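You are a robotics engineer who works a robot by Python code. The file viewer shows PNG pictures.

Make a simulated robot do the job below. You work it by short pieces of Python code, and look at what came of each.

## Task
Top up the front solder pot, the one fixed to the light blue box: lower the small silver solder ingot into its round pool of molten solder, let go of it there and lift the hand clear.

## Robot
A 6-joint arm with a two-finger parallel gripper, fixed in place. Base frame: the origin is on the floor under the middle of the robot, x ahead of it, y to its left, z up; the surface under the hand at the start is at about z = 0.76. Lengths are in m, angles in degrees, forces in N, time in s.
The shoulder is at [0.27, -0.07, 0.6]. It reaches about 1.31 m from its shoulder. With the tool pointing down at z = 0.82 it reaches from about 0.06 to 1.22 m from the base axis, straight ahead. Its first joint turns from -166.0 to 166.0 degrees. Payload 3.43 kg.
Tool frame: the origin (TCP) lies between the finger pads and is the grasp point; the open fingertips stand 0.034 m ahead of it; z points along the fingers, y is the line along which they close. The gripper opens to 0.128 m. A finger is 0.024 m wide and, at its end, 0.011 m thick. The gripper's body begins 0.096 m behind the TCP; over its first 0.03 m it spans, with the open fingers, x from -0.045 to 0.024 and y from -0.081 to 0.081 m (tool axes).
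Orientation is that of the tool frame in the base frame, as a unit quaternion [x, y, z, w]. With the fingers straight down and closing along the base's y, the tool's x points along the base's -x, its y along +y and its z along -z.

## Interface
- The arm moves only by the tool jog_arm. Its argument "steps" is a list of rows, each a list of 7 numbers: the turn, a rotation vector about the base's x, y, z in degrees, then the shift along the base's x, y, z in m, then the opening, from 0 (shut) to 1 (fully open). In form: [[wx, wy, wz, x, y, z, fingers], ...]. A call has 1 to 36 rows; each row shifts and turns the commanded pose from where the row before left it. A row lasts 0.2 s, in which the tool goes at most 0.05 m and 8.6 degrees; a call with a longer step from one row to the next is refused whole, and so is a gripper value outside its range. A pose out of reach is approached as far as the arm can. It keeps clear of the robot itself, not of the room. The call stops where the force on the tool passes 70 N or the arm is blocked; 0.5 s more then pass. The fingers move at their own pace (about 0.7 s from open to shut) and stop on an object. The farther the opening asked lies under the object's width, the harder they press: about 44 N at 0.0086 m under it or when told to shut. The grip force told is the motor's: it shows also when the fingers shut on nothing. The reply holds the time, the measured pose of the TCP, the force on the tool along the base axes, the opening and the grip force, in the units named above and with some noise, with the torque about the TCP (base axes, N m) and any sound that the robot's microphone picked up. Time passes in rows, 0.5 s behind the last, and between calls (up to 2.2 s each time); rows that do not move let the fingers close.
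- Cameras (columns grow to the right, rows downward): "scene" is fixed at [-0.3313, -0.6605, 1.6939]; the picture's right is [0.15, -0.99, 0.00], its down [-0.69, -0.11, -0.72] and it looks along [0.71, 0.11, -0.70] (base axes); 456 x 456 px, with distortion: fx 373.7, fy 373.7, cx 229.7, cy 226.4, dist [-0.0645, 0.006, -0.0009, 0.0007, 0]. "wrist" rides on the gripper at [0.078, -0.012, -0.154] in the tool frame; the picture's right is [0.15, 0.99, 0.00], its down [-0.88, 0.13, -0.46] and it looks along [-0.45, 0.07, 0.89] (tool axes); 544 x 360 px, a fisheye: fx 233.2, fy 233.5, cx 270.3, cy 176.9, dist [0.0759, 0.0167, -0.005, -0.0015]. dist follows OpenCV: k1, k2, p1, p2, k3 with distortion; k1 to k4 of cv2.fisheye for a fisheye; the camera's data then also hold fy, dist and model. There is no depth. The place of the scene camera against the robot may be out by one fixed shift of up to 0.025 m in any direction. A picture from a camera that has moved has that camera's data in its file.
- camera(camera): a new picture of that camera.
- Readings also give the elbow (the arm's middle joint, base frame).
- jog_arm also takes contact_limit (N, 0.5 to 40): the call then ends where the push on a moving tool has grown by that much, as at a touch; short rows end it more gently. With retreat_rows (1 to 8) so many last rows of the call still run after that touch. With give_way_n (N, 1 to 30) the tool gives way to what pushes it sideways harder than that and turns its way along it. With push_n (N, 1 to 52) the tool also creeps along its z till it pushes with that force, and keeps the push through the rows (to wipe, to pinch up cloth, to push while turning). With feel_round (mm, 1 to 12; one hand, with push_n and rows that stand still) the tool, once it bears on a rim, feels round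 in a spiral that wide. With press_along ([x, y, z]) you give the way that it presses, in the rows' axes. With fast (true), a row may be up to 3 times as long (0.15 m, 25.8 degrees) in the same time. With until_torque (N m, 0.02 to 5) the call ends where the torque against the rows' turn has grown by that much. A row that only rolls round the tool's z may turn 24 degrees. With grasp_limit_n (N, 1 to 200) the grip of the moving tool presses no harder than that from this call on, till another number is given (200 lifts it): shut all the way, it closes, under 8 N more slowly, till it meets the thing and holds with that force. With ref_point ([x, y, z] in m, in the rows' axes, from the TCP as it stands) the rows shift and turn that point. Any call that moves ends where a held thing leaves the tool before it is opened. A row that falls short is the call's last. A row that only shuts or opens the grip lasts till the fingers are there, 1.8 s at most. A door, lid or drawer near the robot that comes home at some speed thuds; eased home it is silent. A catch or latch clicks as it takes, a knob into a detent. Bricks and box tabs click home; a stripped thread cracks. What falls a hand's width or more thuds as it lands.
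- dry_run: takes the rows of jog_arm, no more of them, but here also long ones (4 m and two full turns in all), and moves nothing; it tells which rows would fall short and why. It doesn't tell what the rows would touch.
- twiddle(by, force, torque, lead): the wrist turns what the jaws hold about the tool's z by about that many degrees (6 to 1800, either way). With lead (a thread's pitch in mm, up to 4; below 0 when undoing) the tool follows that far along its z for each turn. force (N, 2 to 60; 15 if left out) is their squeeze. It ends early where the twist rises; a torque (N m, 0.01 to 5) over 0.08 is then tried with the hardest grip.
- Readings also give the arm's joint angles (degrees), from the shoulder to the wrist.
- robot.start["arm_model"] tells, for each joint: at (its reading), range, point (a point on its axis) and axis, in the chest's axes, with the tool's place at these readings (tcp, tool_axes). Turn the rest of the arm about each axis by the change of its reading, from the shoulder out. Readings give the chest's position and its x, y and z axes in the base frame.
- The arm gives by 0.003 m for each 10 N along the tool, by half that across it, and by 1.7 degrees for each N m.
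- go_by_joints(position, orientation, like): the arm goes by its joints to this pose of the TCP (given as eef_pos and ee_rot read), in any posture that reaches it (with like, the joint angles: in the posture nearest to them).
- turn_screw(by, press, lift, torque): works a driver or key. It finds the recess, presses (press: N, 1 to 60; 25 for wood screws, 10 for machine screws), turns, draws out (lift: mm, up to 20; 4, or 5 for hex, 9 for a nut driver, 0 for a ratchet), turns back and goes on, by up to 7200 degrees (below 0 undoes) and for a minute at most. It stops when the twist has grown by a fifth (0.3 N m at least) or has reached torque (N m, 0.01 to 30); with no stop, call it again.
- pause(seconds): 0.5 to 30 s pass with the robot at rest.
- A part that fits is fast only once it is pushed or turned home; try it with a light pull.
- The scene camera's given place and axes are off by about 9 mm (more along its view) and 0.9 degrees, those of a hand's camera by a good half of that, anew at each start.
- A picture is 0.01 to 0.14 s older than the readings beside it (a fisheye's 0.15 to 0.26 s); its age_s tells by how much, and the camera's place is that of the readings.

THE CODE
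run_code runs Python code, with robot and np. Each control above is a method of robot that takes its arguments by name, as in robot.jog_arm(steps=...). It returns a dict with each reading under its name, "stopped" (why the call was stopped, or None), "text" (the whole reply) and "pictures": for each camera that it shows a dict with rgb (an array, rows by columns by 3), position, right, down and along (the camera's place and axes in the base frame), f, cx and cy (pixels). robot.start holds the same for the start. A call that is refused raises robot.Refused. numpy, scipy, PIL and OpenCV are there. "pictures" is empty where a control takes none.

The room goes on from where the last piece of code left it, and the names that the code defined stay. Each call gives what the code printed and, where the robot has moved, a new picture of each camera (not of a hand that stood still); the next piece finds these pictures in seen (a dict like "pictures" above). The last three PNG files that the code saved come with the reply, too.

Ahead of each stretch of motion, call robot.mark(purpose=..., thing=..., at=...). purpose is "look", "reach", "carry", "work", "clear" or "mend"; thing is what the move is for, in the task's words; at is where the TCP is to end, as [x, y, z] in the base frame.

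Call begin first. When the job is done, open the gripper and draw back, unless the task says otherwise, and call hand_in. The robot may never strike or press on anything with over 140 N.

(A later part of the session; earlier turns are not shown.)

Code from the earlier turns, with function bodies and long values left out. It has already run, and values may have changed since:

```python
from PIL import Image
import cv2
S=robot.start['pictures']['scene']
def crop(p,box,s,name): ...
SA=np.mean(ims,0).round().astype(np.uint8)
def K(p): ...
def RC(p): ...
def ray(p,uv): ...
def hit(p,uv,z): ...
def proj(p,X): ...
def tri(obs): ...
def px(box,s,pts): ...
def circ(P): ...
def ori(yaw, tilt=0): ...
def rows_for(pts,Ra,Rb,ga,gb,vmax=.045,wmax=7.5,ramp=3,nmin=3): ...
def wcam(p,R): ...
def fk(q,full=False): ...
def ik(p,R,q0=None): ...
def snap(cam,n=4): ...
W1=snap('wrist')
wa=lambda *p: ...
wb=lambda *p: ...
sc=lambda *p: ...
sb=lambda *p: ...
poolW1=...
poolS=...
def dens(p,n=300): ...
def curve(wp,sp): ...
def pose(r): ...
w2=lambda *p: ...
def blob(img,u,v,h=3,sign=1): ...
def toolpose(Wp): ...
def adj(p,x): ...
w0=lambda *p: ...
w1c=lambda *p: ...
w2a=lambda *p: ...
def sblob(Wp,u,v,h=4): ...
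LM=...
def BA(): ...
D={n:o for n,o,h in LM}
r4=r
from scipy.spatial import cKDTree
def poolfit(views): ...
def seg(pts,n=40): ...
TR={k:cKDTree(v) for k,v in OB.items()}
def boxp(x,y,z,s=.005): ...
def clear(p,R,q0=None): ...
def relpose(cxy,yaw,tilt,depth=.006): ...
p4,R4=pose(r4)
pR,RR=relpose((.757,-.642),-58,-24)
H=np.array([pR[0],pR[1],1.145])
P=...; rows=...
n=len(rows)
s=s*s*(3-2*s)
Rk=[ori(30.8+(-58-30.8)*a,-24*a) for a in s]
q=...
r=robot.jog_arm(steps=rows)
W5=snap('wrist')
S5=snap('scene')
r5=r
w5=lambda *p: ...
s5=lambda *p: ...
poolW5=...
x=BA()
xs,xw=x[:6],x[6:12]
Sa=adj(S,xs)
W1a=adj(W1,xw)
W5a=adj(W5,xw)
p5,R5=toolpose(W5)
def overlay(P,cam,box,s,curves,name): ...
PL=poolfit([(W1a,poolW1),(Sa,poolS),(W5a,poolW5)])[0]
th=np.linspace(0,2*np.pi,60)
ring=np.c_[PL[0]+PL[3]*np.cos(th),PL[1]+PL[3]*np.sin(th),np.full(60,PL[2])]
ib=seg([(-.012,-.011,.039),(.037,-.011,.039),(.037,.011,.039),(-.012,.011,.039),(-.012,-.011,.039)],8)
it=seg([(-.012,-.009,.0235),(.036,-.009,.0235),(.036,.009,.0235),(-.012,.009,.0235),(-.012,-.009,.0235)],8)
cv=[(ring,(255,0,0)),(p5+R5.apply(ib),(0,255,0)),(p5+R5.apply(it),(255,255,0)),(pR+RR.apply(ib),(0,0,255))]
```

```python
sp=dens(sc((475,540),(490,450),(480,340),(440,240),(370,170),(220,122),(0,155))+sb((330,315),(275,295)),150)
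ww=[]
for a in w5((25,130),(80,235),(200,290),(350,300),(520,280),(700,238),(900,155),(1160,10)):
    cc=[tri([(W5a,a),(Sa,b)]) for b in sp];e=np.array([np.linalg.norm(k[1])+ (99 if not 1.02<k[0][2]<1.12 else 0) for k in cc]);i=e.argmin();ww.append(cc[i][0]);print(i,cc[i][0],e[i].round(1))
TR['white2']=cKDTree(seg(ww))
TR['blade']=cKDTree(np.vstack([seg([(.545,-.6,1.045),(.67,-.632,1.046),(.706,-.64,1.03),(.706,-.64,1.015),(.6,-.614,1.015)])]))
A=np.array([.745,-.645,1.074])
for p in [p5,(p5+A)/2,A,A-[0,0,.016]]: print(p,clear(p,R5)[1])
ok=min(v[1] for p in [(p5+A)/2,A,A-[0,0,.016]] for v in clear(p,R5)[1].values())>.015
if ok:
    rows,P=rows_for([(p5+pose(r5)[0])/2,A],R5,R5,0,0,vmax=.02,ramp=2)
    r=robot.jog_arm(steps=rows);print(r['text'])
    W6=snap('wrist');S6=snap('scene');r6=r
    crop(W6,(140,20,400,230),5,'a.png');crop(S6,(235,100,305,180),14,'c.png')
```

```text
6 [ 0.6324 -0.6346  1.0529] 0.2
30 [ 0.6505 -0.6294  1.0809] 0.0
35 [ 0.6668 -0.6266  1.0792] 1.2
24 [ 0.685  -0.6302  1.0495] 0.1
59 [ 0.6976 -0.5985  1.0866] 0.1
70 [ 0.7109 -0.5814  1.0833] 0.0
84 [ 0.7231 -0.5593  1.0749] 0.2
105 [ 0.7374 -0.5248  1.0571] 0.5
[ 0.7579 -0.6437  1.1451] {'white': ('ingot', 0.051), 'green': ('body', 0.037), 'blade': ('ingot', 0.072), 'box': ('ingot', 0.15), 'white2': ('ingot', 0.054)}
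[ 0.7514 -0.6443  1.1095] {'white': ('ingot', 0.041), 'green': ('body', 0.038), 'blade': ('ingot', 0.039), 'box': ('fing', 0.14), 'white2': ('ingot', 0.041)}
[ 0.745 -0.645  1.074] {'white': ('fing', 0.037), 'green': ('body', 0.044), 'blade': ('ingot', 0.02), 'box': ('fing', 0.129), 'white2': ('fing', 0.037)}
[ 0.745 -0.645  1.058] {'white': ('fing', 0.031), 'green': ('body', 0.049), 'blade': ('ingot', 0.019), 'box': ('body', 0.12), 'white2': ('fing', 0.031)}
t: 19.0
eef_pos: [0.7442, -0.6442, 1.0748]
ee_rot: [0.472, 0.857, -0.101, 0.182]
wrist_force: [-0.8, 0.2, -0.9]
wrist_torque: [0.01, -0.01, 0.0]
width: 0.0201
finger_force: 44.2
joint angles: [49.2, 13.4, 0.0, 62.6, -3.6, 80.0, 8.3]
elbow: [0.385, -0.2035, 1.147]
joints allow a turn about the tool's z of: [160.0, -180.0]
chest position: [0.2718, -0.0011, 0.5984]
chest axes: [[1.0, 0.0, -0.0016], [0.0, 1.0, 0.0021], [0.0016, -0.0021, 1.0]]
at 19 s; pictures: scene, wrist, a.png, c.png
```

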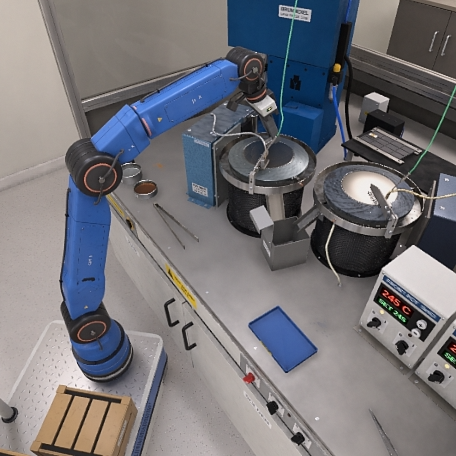

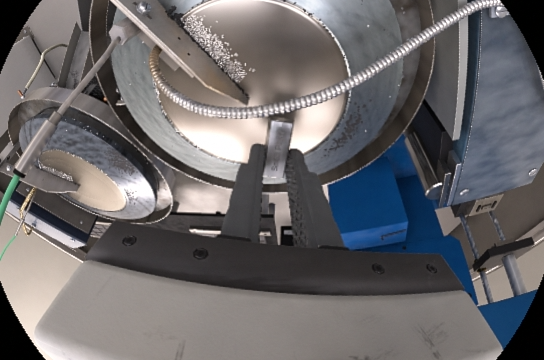

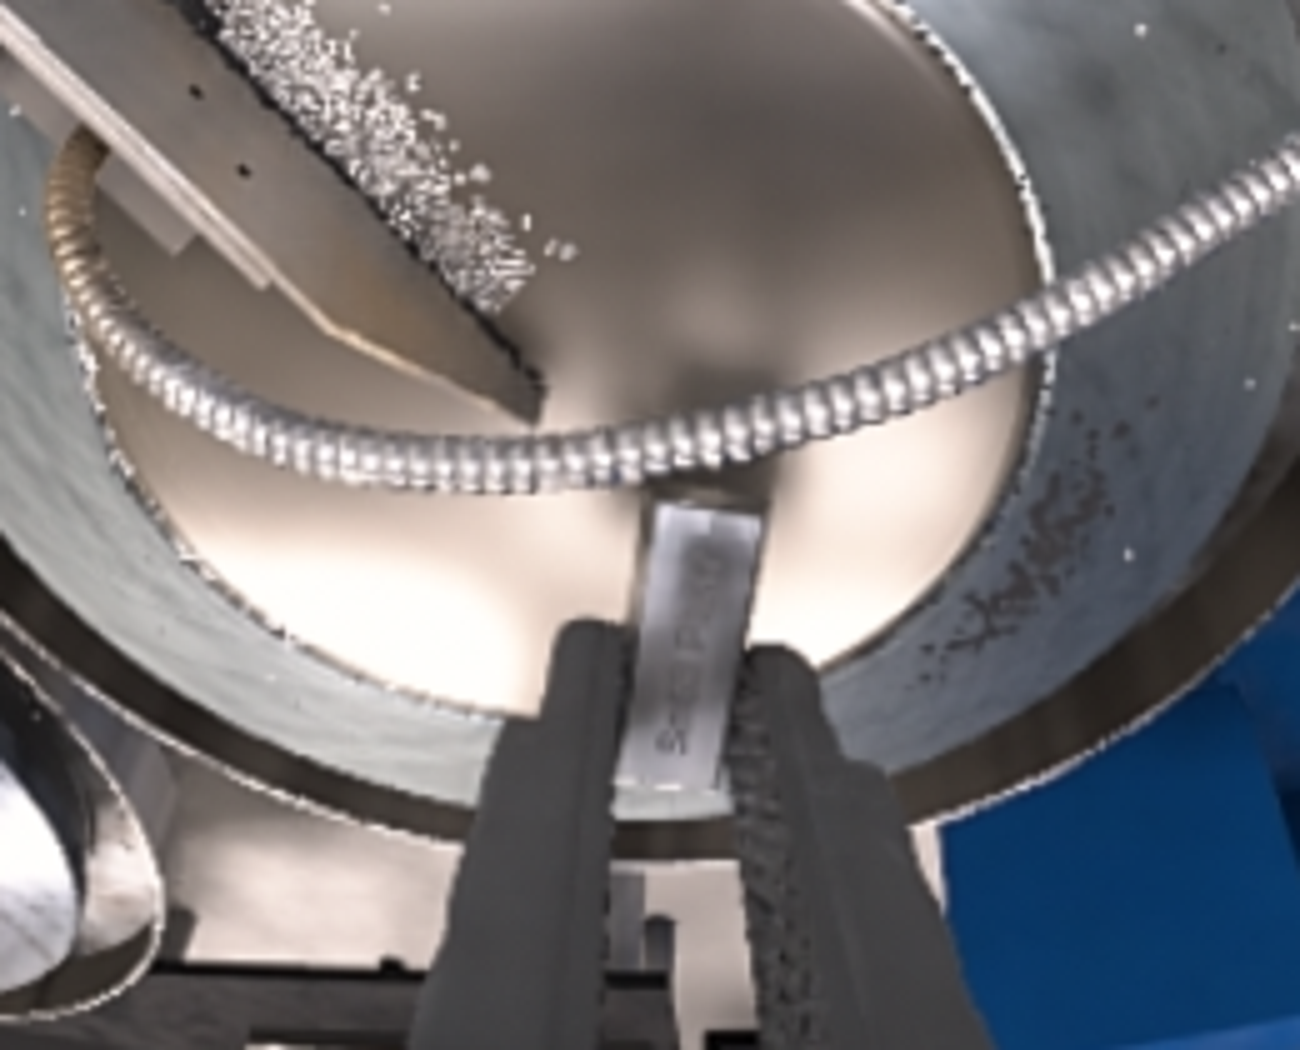

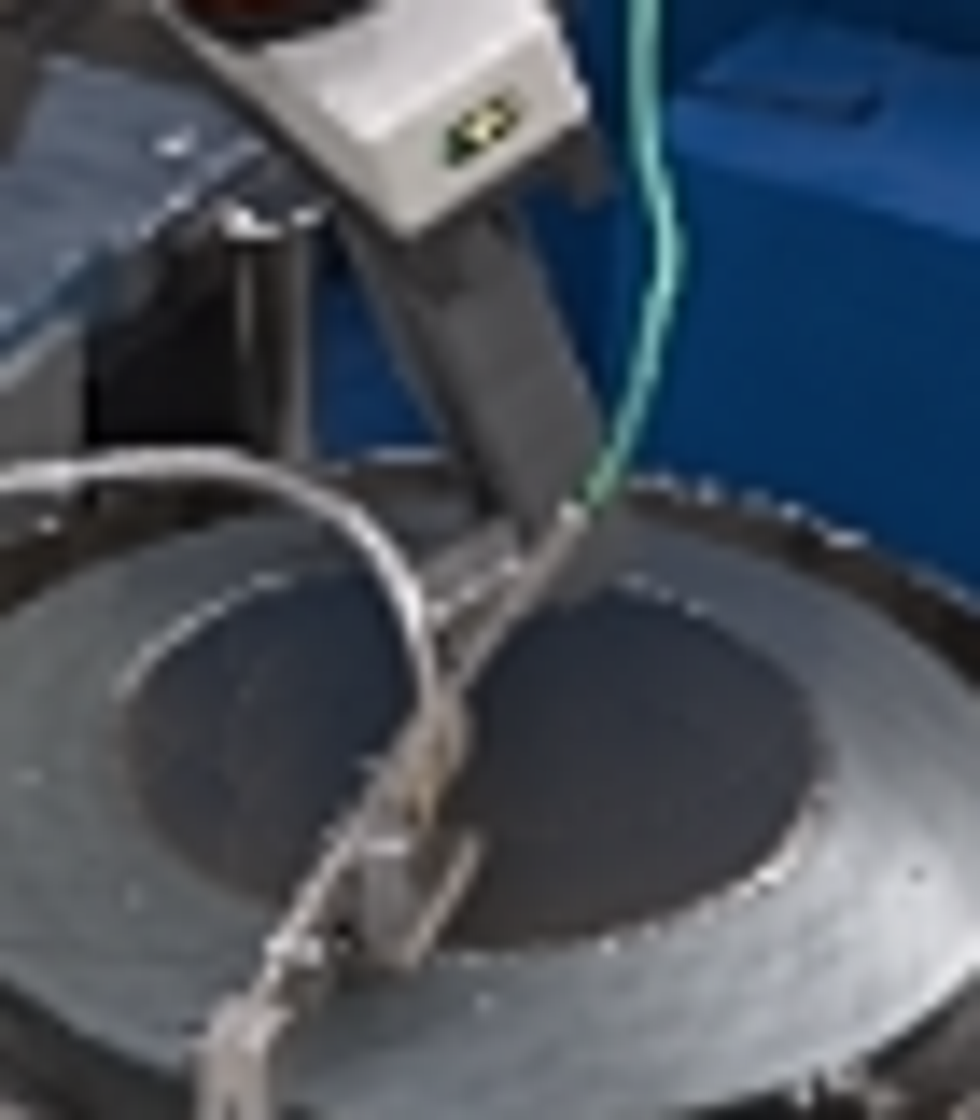

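```python
w6=lambda *p:px((140,20),5,p);W6a=adj(W6,xw)
poolW6=w6((88,380),(120,470),(195,565),(285,635),(400,690),(500,714),(830,662),(930,597),(1000,510),(1047,400),(1047,270),(1015,170),(965,80),(900,5))
print(poolfit([(W1a,poolW1),(Sa,poolS),(W5a,poolW5),(W6a,poolW6)]),poolfit([(W5a,poolW5),(W6a,poolW6)]))
for n,a,b in [('speck',(472,204),(568,251)),('speck2',(455,197),(551,245)),('speck3',(393,128),(479,173)),('bladefoot',(447,338),(543,386)),('bladetip',(440,370),(535,420)),('ringspeck',(1036,522),(1129,555))]:
    print(n,tri([(W5a,w5(a)[0]),(W6a,w6(b)[0])]))
print(tri([(W5a,w5((447,338))[0]),(W6a,w6((543,386))[0]),(W1a,wb((410,945))[0])]))
print(toolpose(W6)[0])
```

```text
(array([ 0.7068, -0.641 ,  1.0152,  0.083 ]), np.float64(0.004115900336439882)) (array([ 0.7066, -0.6427,  1.0125,  0.0842]), np.float64(0.0021305237486296674))
speck (array([ 0.6945, -0.6209,  1.0067]), [array([ 0.7, -0.1]), array([-0.8,  0.1])])
speck2 (array([ 0.6914, -0.6213,  1.008 ]), [array([ 0.7, -0.1]), array([-0.9,  0.1])])
speck3 (array([ 0.6759, -0.6193,  1.0052]), [array([ 0.3, -0. ]), array([-0.4, -0. ])])
bladefoot (array([ 0.7053, -0.6418,  1.0115]), [array([ 0.7, -0.1]), array([-0.9,  0.1])])
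bladetip (array([ 0.7074, -0.6462,  1.0149]), [array([ 0.6, -0.1]), array([-0.8,  0.1])])
ringspeck (array([ 0.8105, -0.5955,  1.011 ]), [array([ 0.8, -0.4]), array([-1. ,  0.5])])
(array([ 0.7043, -0.6363,  1.0196]), [array([ 1.9, -1.4]), array([0.7, 0.3]), array([-1.4, -1.2])])
[ 0.7434 -0.6446  1.0758]
at 19 s; pictures: none, as the robot has not moved
```

```python
r=robot.jog_arm(steps=[[0,0,0,0,0,-d,0] for d in (.004,.004,.003,.0025,.002,.0015,.001)],contact_limit=2.5);print(r['text'],r['stopped'])
W7=snap('wrist');S7=snap('scene');r7=r
print(toolpose(W7)[0])
crop(W7,(210,70,350,200),9,'a.png');crop(S7,(235,100,305,180),14,'c.png')
```

```text
t: 20.6
eef_pos: [0.7445, -0.6418, 1.0571]
ee_rot: [0.472, 0.857, -0.101, 0.182]
wrist_force: [0.1, -1.0, -1.4]
wrist_torque: [-0.03, -0.02, 0.01]
width: 0.0201
finger_force: 43.8
joint angles: [49.2, 12.7, 0.0, 65.9, -3.6, 77.4, 8.5]
elbow: [0.3792, -0.1974, 1.1493]
joints allow a turn about the tool's z of: [160.0, -180.0]
chest position: [0.2718, -0.0011, 0.5984]
chest axes: [[1.0, 0.0, -0.0015], [0.0, 1.0, 0.0021], [0.0015, -0.0021, 1.0]] None
[ 0.7432 -0.6449  1.057 ]
at 21 s; pictures: scene, wrist, a.png, c.png
```

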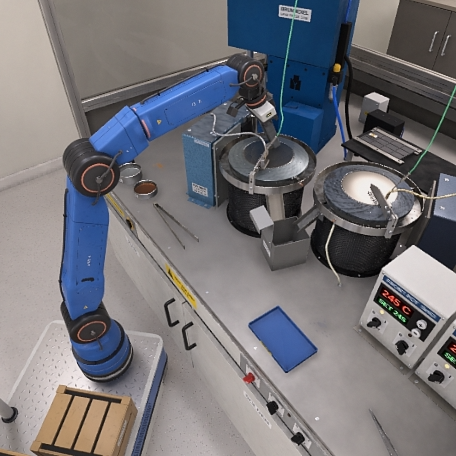

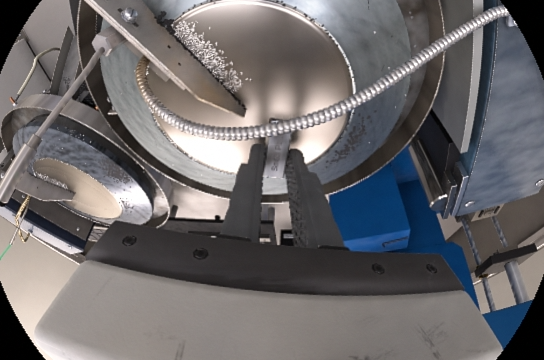

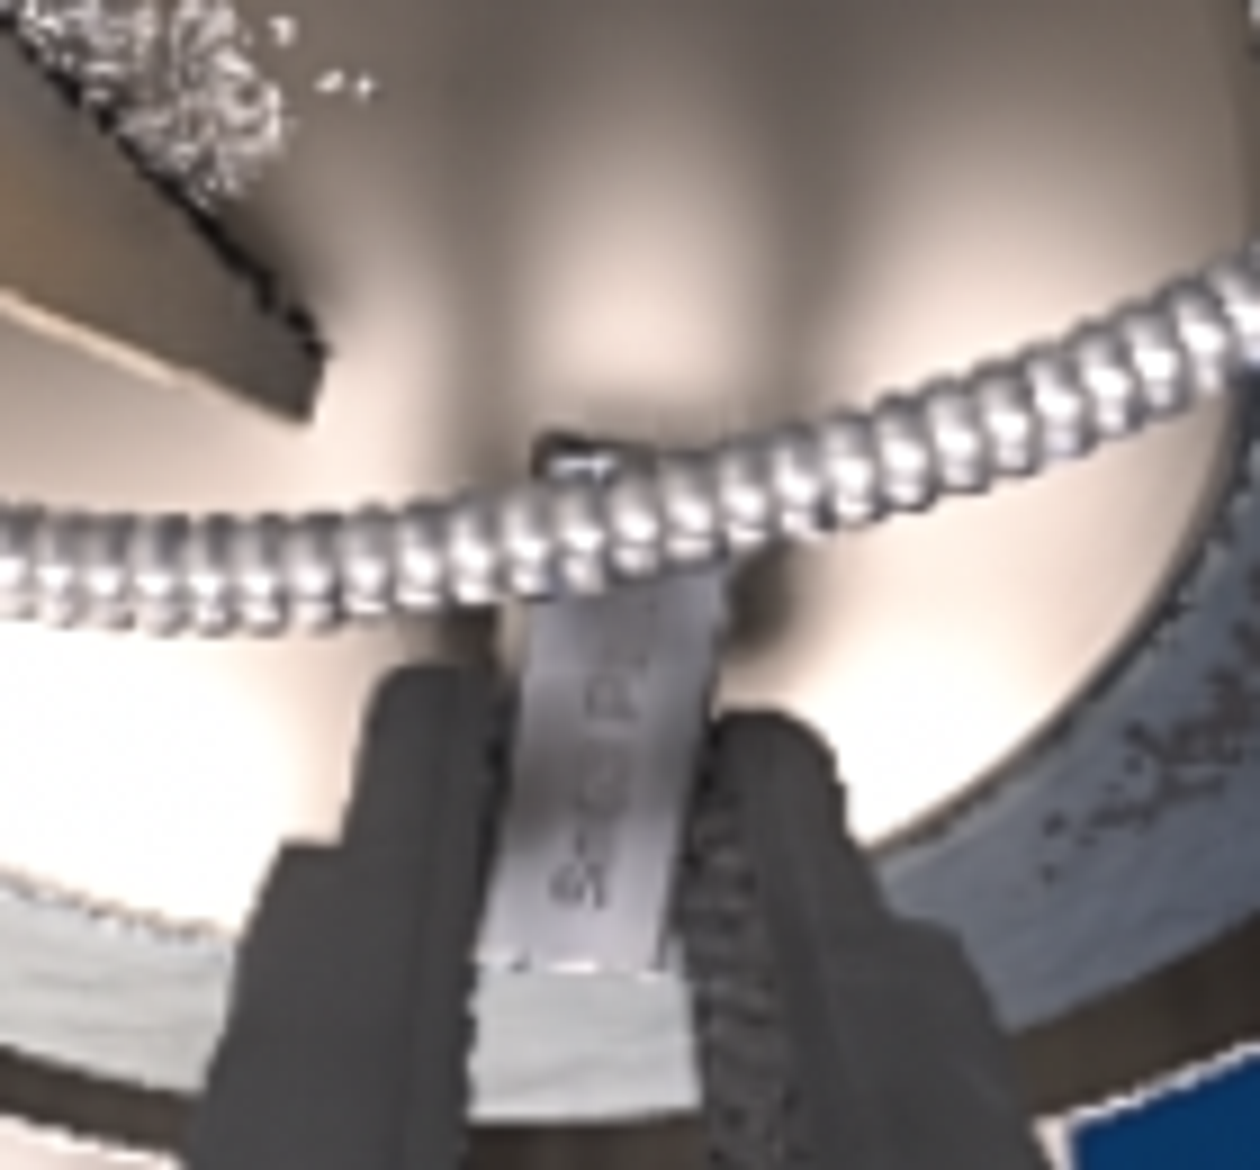

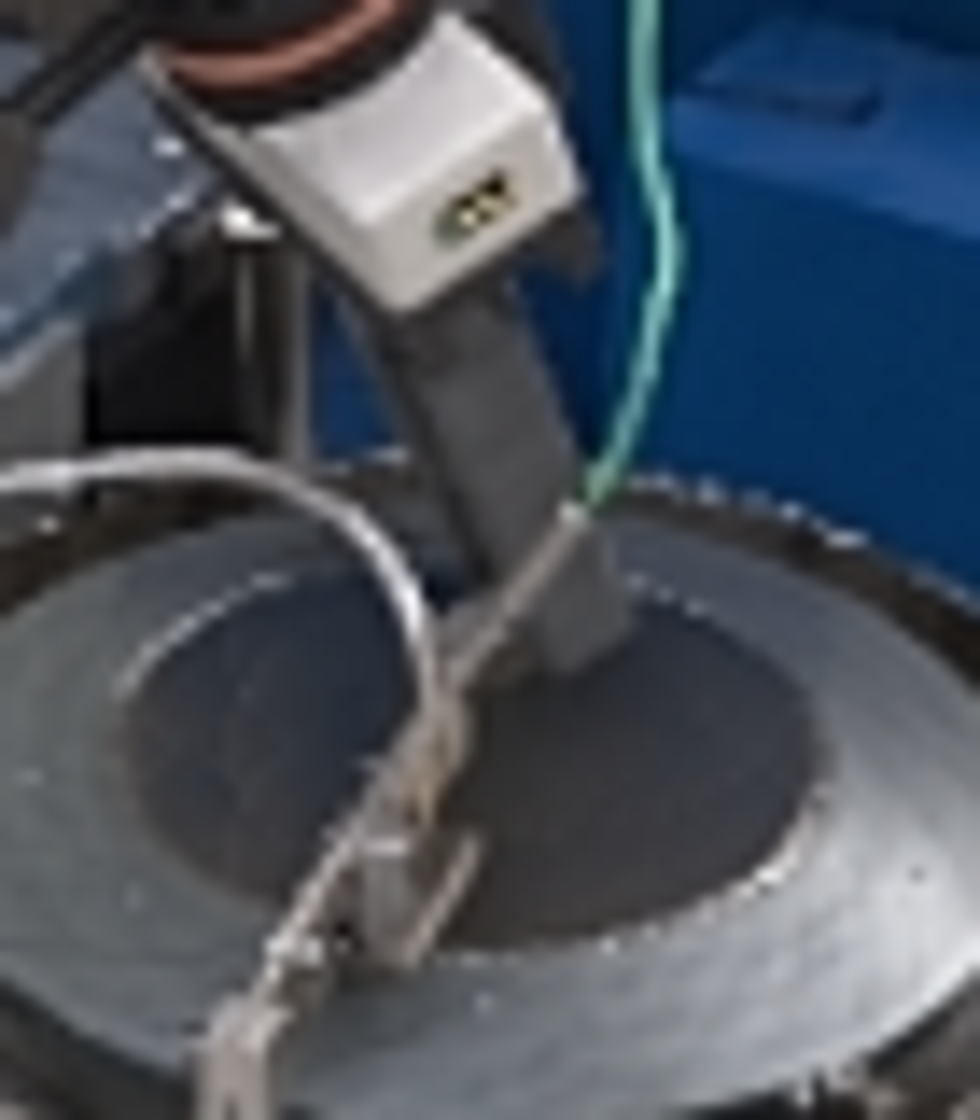

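```python
W7=snap('wrist',10);p7,R7=toolpose(W7);W7a=adj(W7,xw)
ft=np.vstack([seg([(.011,s*.010,.034),(.011,s*.020,.034),(-.011,s*.020,.034),(-.011,s*.010,.034),(.011,s*.010,.034)],8) for s in (1,-1)])
F=p7+R7.apply(ft)
def mir(F,z): G=F.copy();G[:,2]=2*z-G[:,2];return G
print(F[:,2].min())
overlay(W7,W7a,(240,95,320,175),14,[(F,(255,255,0)),(mir(F,1.015),(255,0,0)),(mir(F,1.010),(0,255,0))],'a.png')
box=(250,100,310,160)
im=np.hstack([np.array(Image.fromarray(w['rgb']).crop(box).resize((480,480),Image.BICUBIC)) for w in (W5,W6,W7)]);Image.fromarray(im).save('b.png')
w7=lambda *p:px((210,70),9,p)
for n,a,b,c7 in [('speck',(472,204),(568,251),(365,87)),('speck3',(393,128),(479,173),(285,30)),('bladefoot',(447,338),(543,386),(326,350)),('bladetip',(440,370),(535,420),(308,422))]:
    print(n,tri([(W5a,w5(a)[0]),(W6a,w6(b)[0]),(W7a,w7(c7)[0])]))
```

```text
1.021409520131573
speck (array([ 0.6949, -0.6223,  1.0028]), [array([ 0.7, -0. ]), array([-0.9, -0.5]), array([-0. ,  0.5])])
speck3 (array([ 0.6765, -0.6063,  1.0368]), [array([ 2.8, -1.8]), array([2.9, 4.3]), array([-7.2, -2.2])])
bladefoot (array([ 0.7058, -0.6425,  1.0095]), [array([ 1., -0.]), array([-0.6, -0.3]), array([-0.7,  0.3])])
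bladetip (array([ 0.7076, -0.6462,  1.0146]), [array([ 0.8, -0. ]), array([-0.6,  0. ]), array([-0.4,  0. ])])
at 21 s; pictures: a.png, b.png
```

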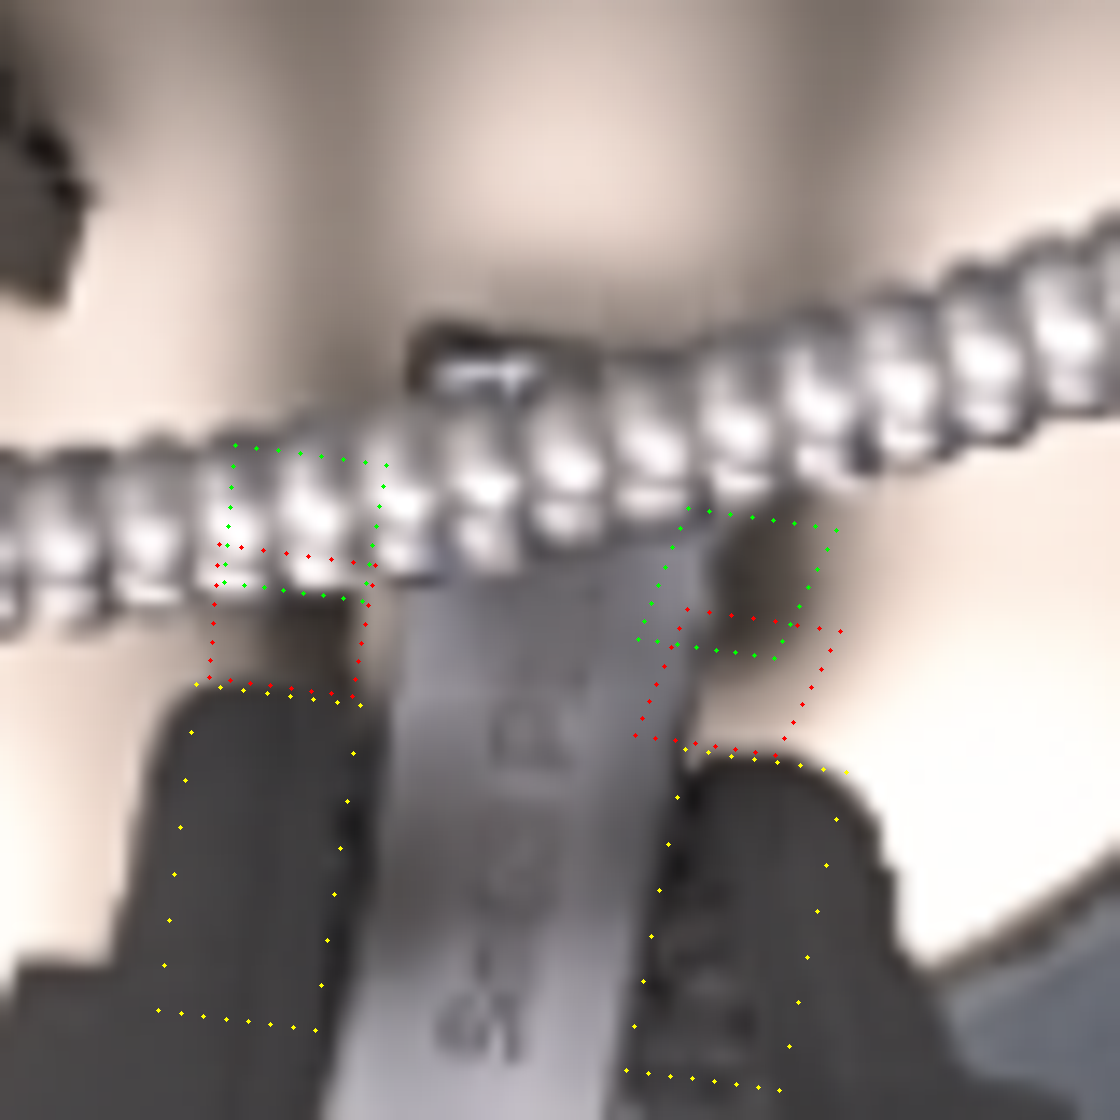

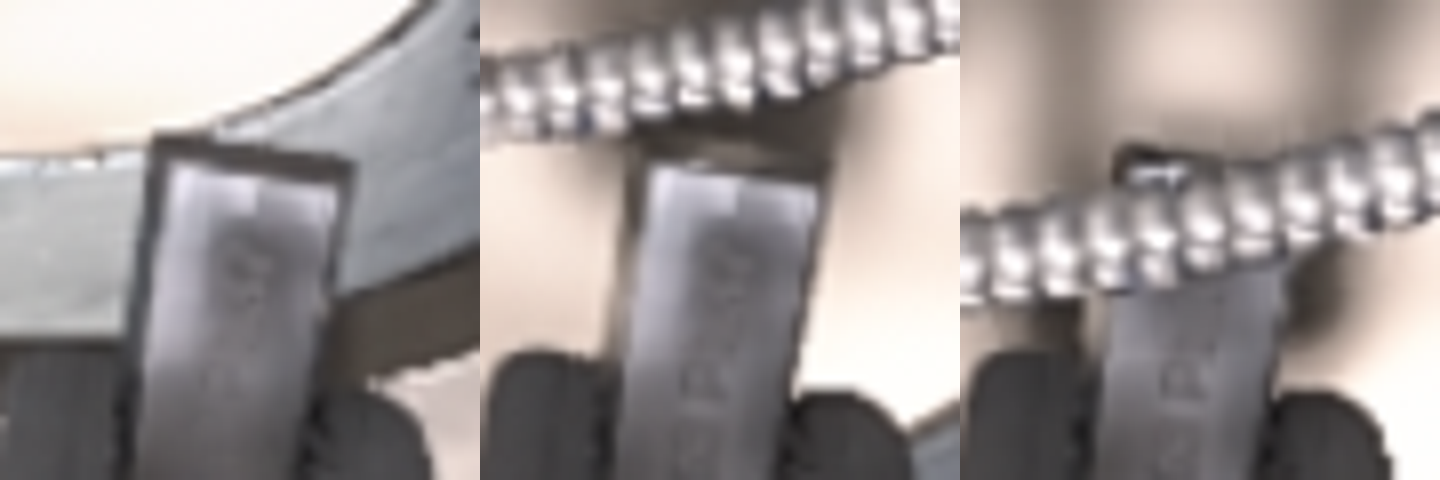

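```python
r=robot.jog_arm(steps=[[0,0,0,0,0,-.002,0]]);print(r['eef_pos'],r['wrist_force'])
robot.mark(purpose='clear',thing='small silver solder ingot',at=[.748,-.635,1.17])
up,P=rows_for([[.744,-.644,1.055],[.748,-.643,1.11],[.748,-.635,1.17]],R7,R7,.27,.36,vmax=.03,ramp=3)
r=robot.jog_arm(steps=[[0,0,0,0,0,0,.27],[0,0,0,0,0,0,.27],[0,0,0,0,0,0,.27]]+up);print(r['text'],r['stopped'])
W8=snap('wrist');S8=snap('scene');r8=r
crop(W8,(170,0,400,200),6,'a.png');crop(S8,(235,100,305,180),14,'c.png')
```

```text
[0.744, -0.6443, 1.0539] [-0.5, 0.1, -1.0]
t: 23.9
eef_pos: [0.7481, -0.6345, 1.1698]
ee_rot: [0.472, 0.857, -0.098, 0.184]
wrist_force: [0.6, 0.4, 0.4]
wrist_torque: [0.02, 0.03, 0.01]
width: 0.0457
finger_force: 0.1
joint angles: [48.6, 19.2, 0.0, 41.7, -3.4, 95.2, 8.1]
elbow: [0.4228, -0.2427, 1.1265]
joints allow a turn about the tool's z of: [160.0, -180.0]
chest position: [0.2718, -0.0012, 0.5984]
chest axes: [[1.0, 0.0, -0.0016], [0.0, 1.0, 0.0022], [0.0016, -0.0022, 1.0]] None
at 24 s; pictures: scene, wrist, a.png, c.png
```

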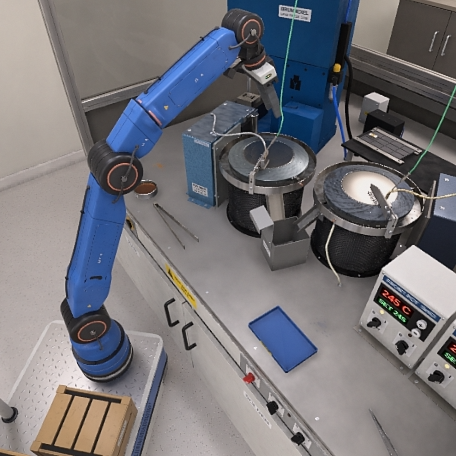

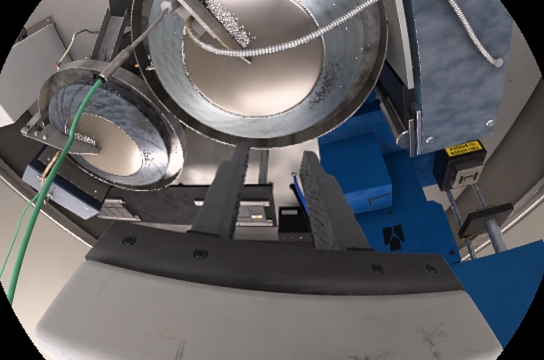

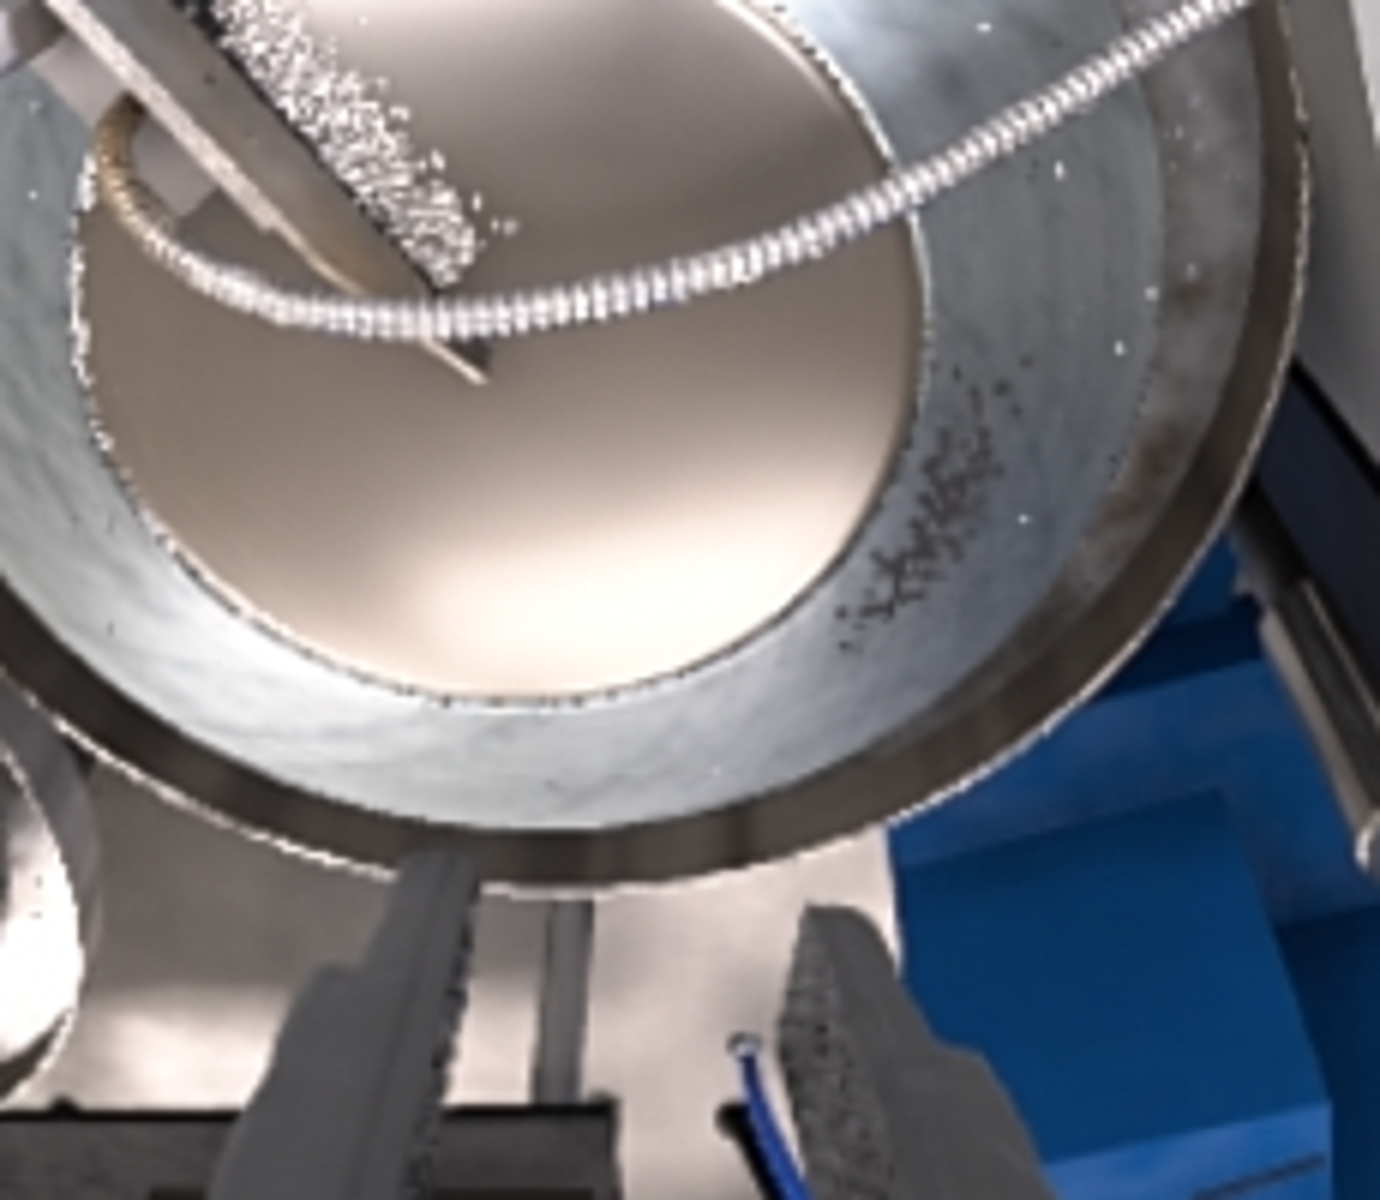

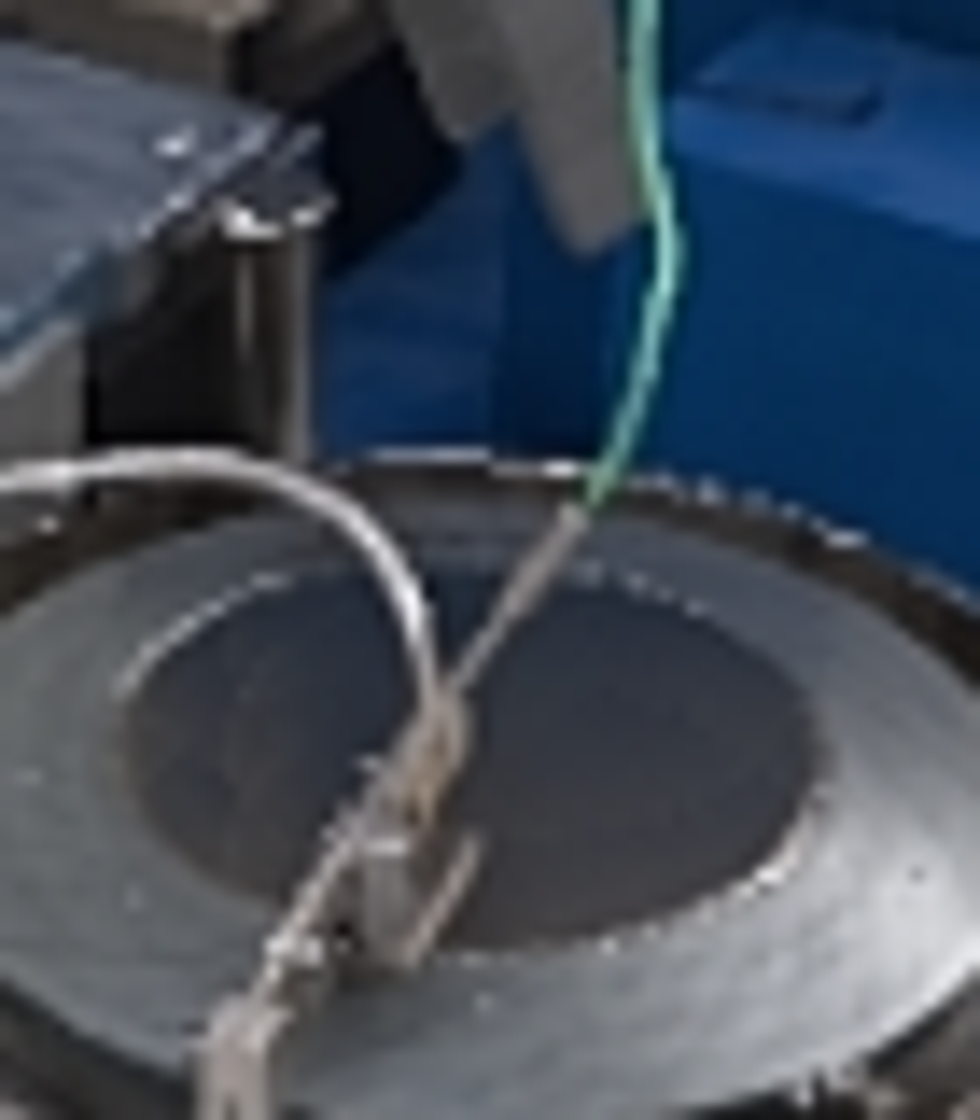

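```python
p8,R8=pose(r8);E=np.array([.635,-.475,1.21])
rows,P=rows_for([p8,(.71,-.565,1.20),E],R8,R8,.36,.7,vmax=.04,ramp=3)
print([min(v[1] for v in clear(p,R8)[1].values()) for p in P])
d=robot.dry_run(steps=rows)['text'];print(d)
if 'every row is in reach' in d:
    robot.mark(purpose='clear',thing='front solder pot',at=E.tolist())
    r=robot.jog_arm(steps=rows);print(r['text'],r['stopped'])
    S9=snap('scene')
    Image.fromarray(np.hstack([SA,S9['rgb']])).resize((1824,912),Image.BICUBIC).save('a.png')
```

```text
[0.028, 0.03, 0.035, 0.049, 0.079, 0.102, 0.121, 0.134, 0.139]
every row is in reach
t: 26.2
eef_pos: [0.6344, -0.4754, 1.2089]
ee_rot: [0.472, 0.857, -0.099, 0.181]
wrist_force: [-0.2, -0.1, 0.3]
wrist_torque: [-0.03, 0.0, -0.02]
width: 0.0909
finger_force: 0.0
joint angles: [45.9, -1.3, 0.0, 63.4, -4.7, 94.2, 10.5]
elbow: [0.2927, -0.0921, 1.1744]
joints allow a turn about the tool's z of: [160.0, -180.0]
chest position: [0.2712, 0.0, 0.5977]
chest axes: [[1.0, 0.0001, -0.0013], [-0.0001, 1.0, 0.0014], [0.0013, -0.0014, 1.0]] None
at 26 s; pictures: scene, wrist, a.png
```

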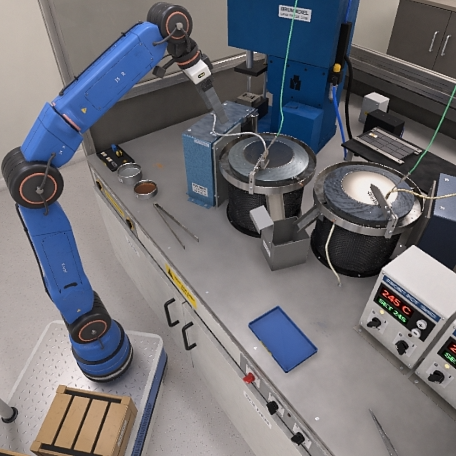

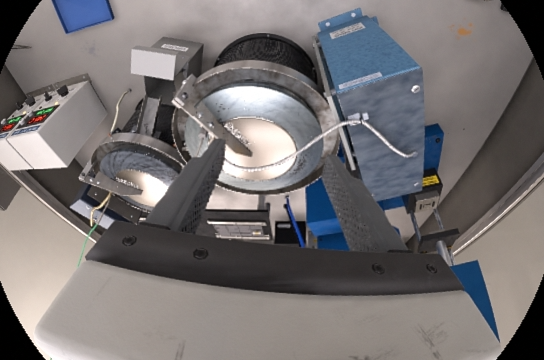

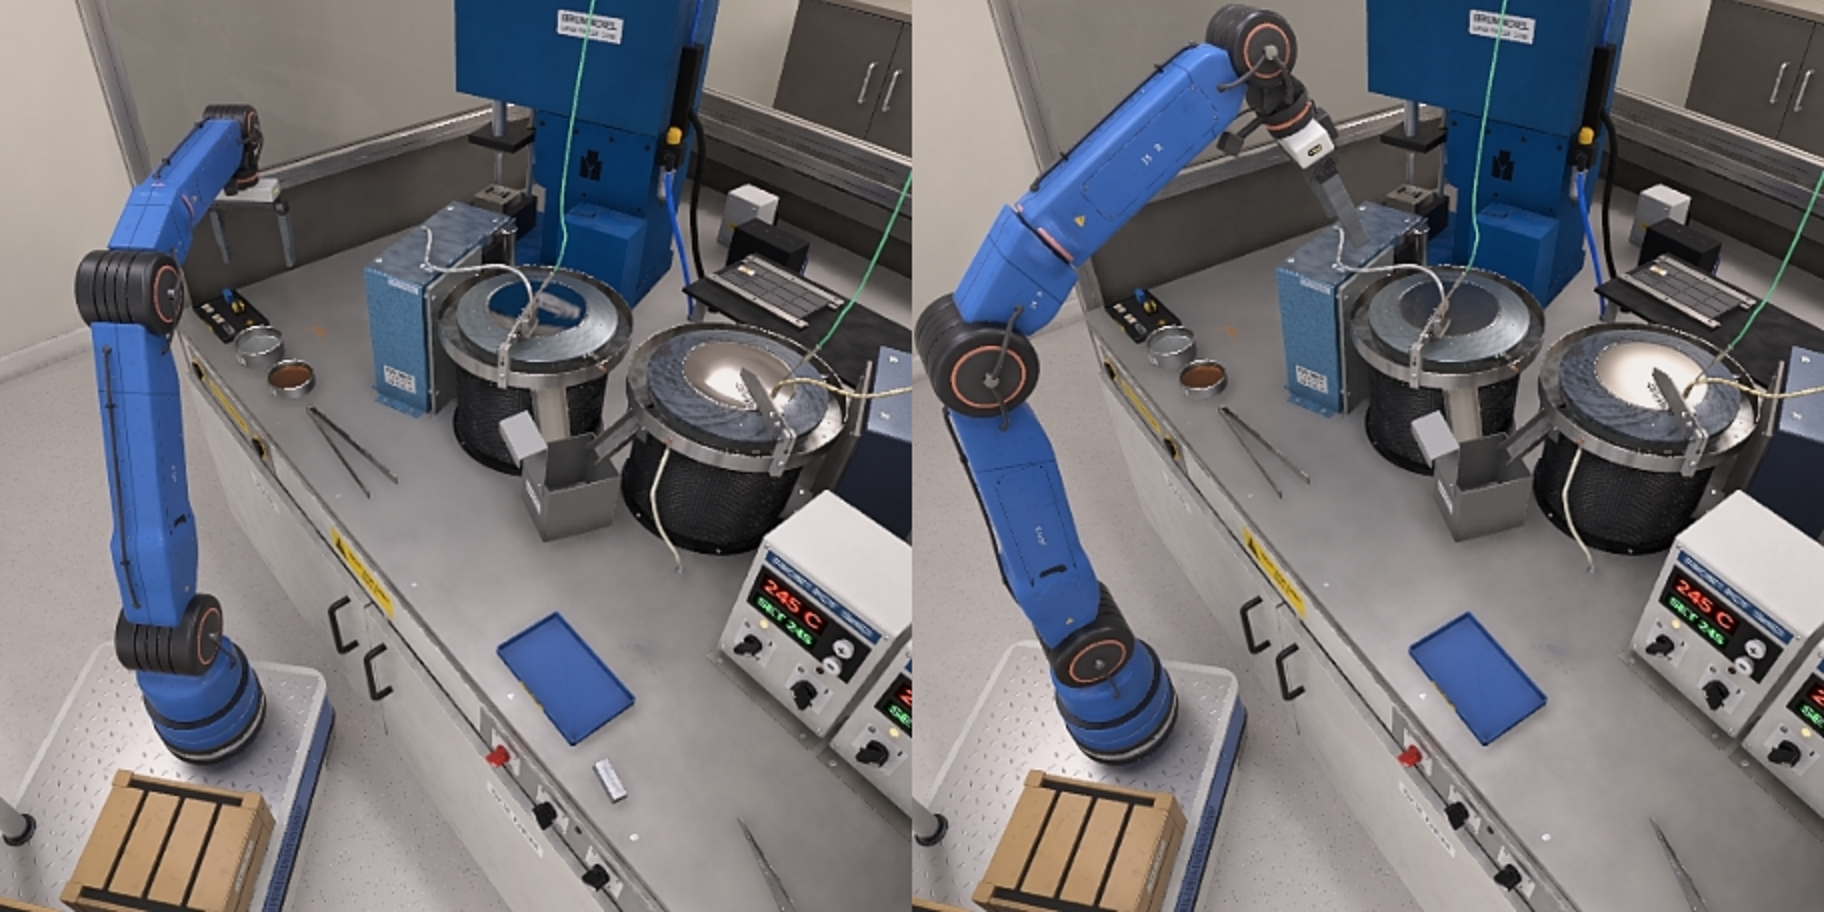

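Request:
hand_in()

```text
Handed in.
```

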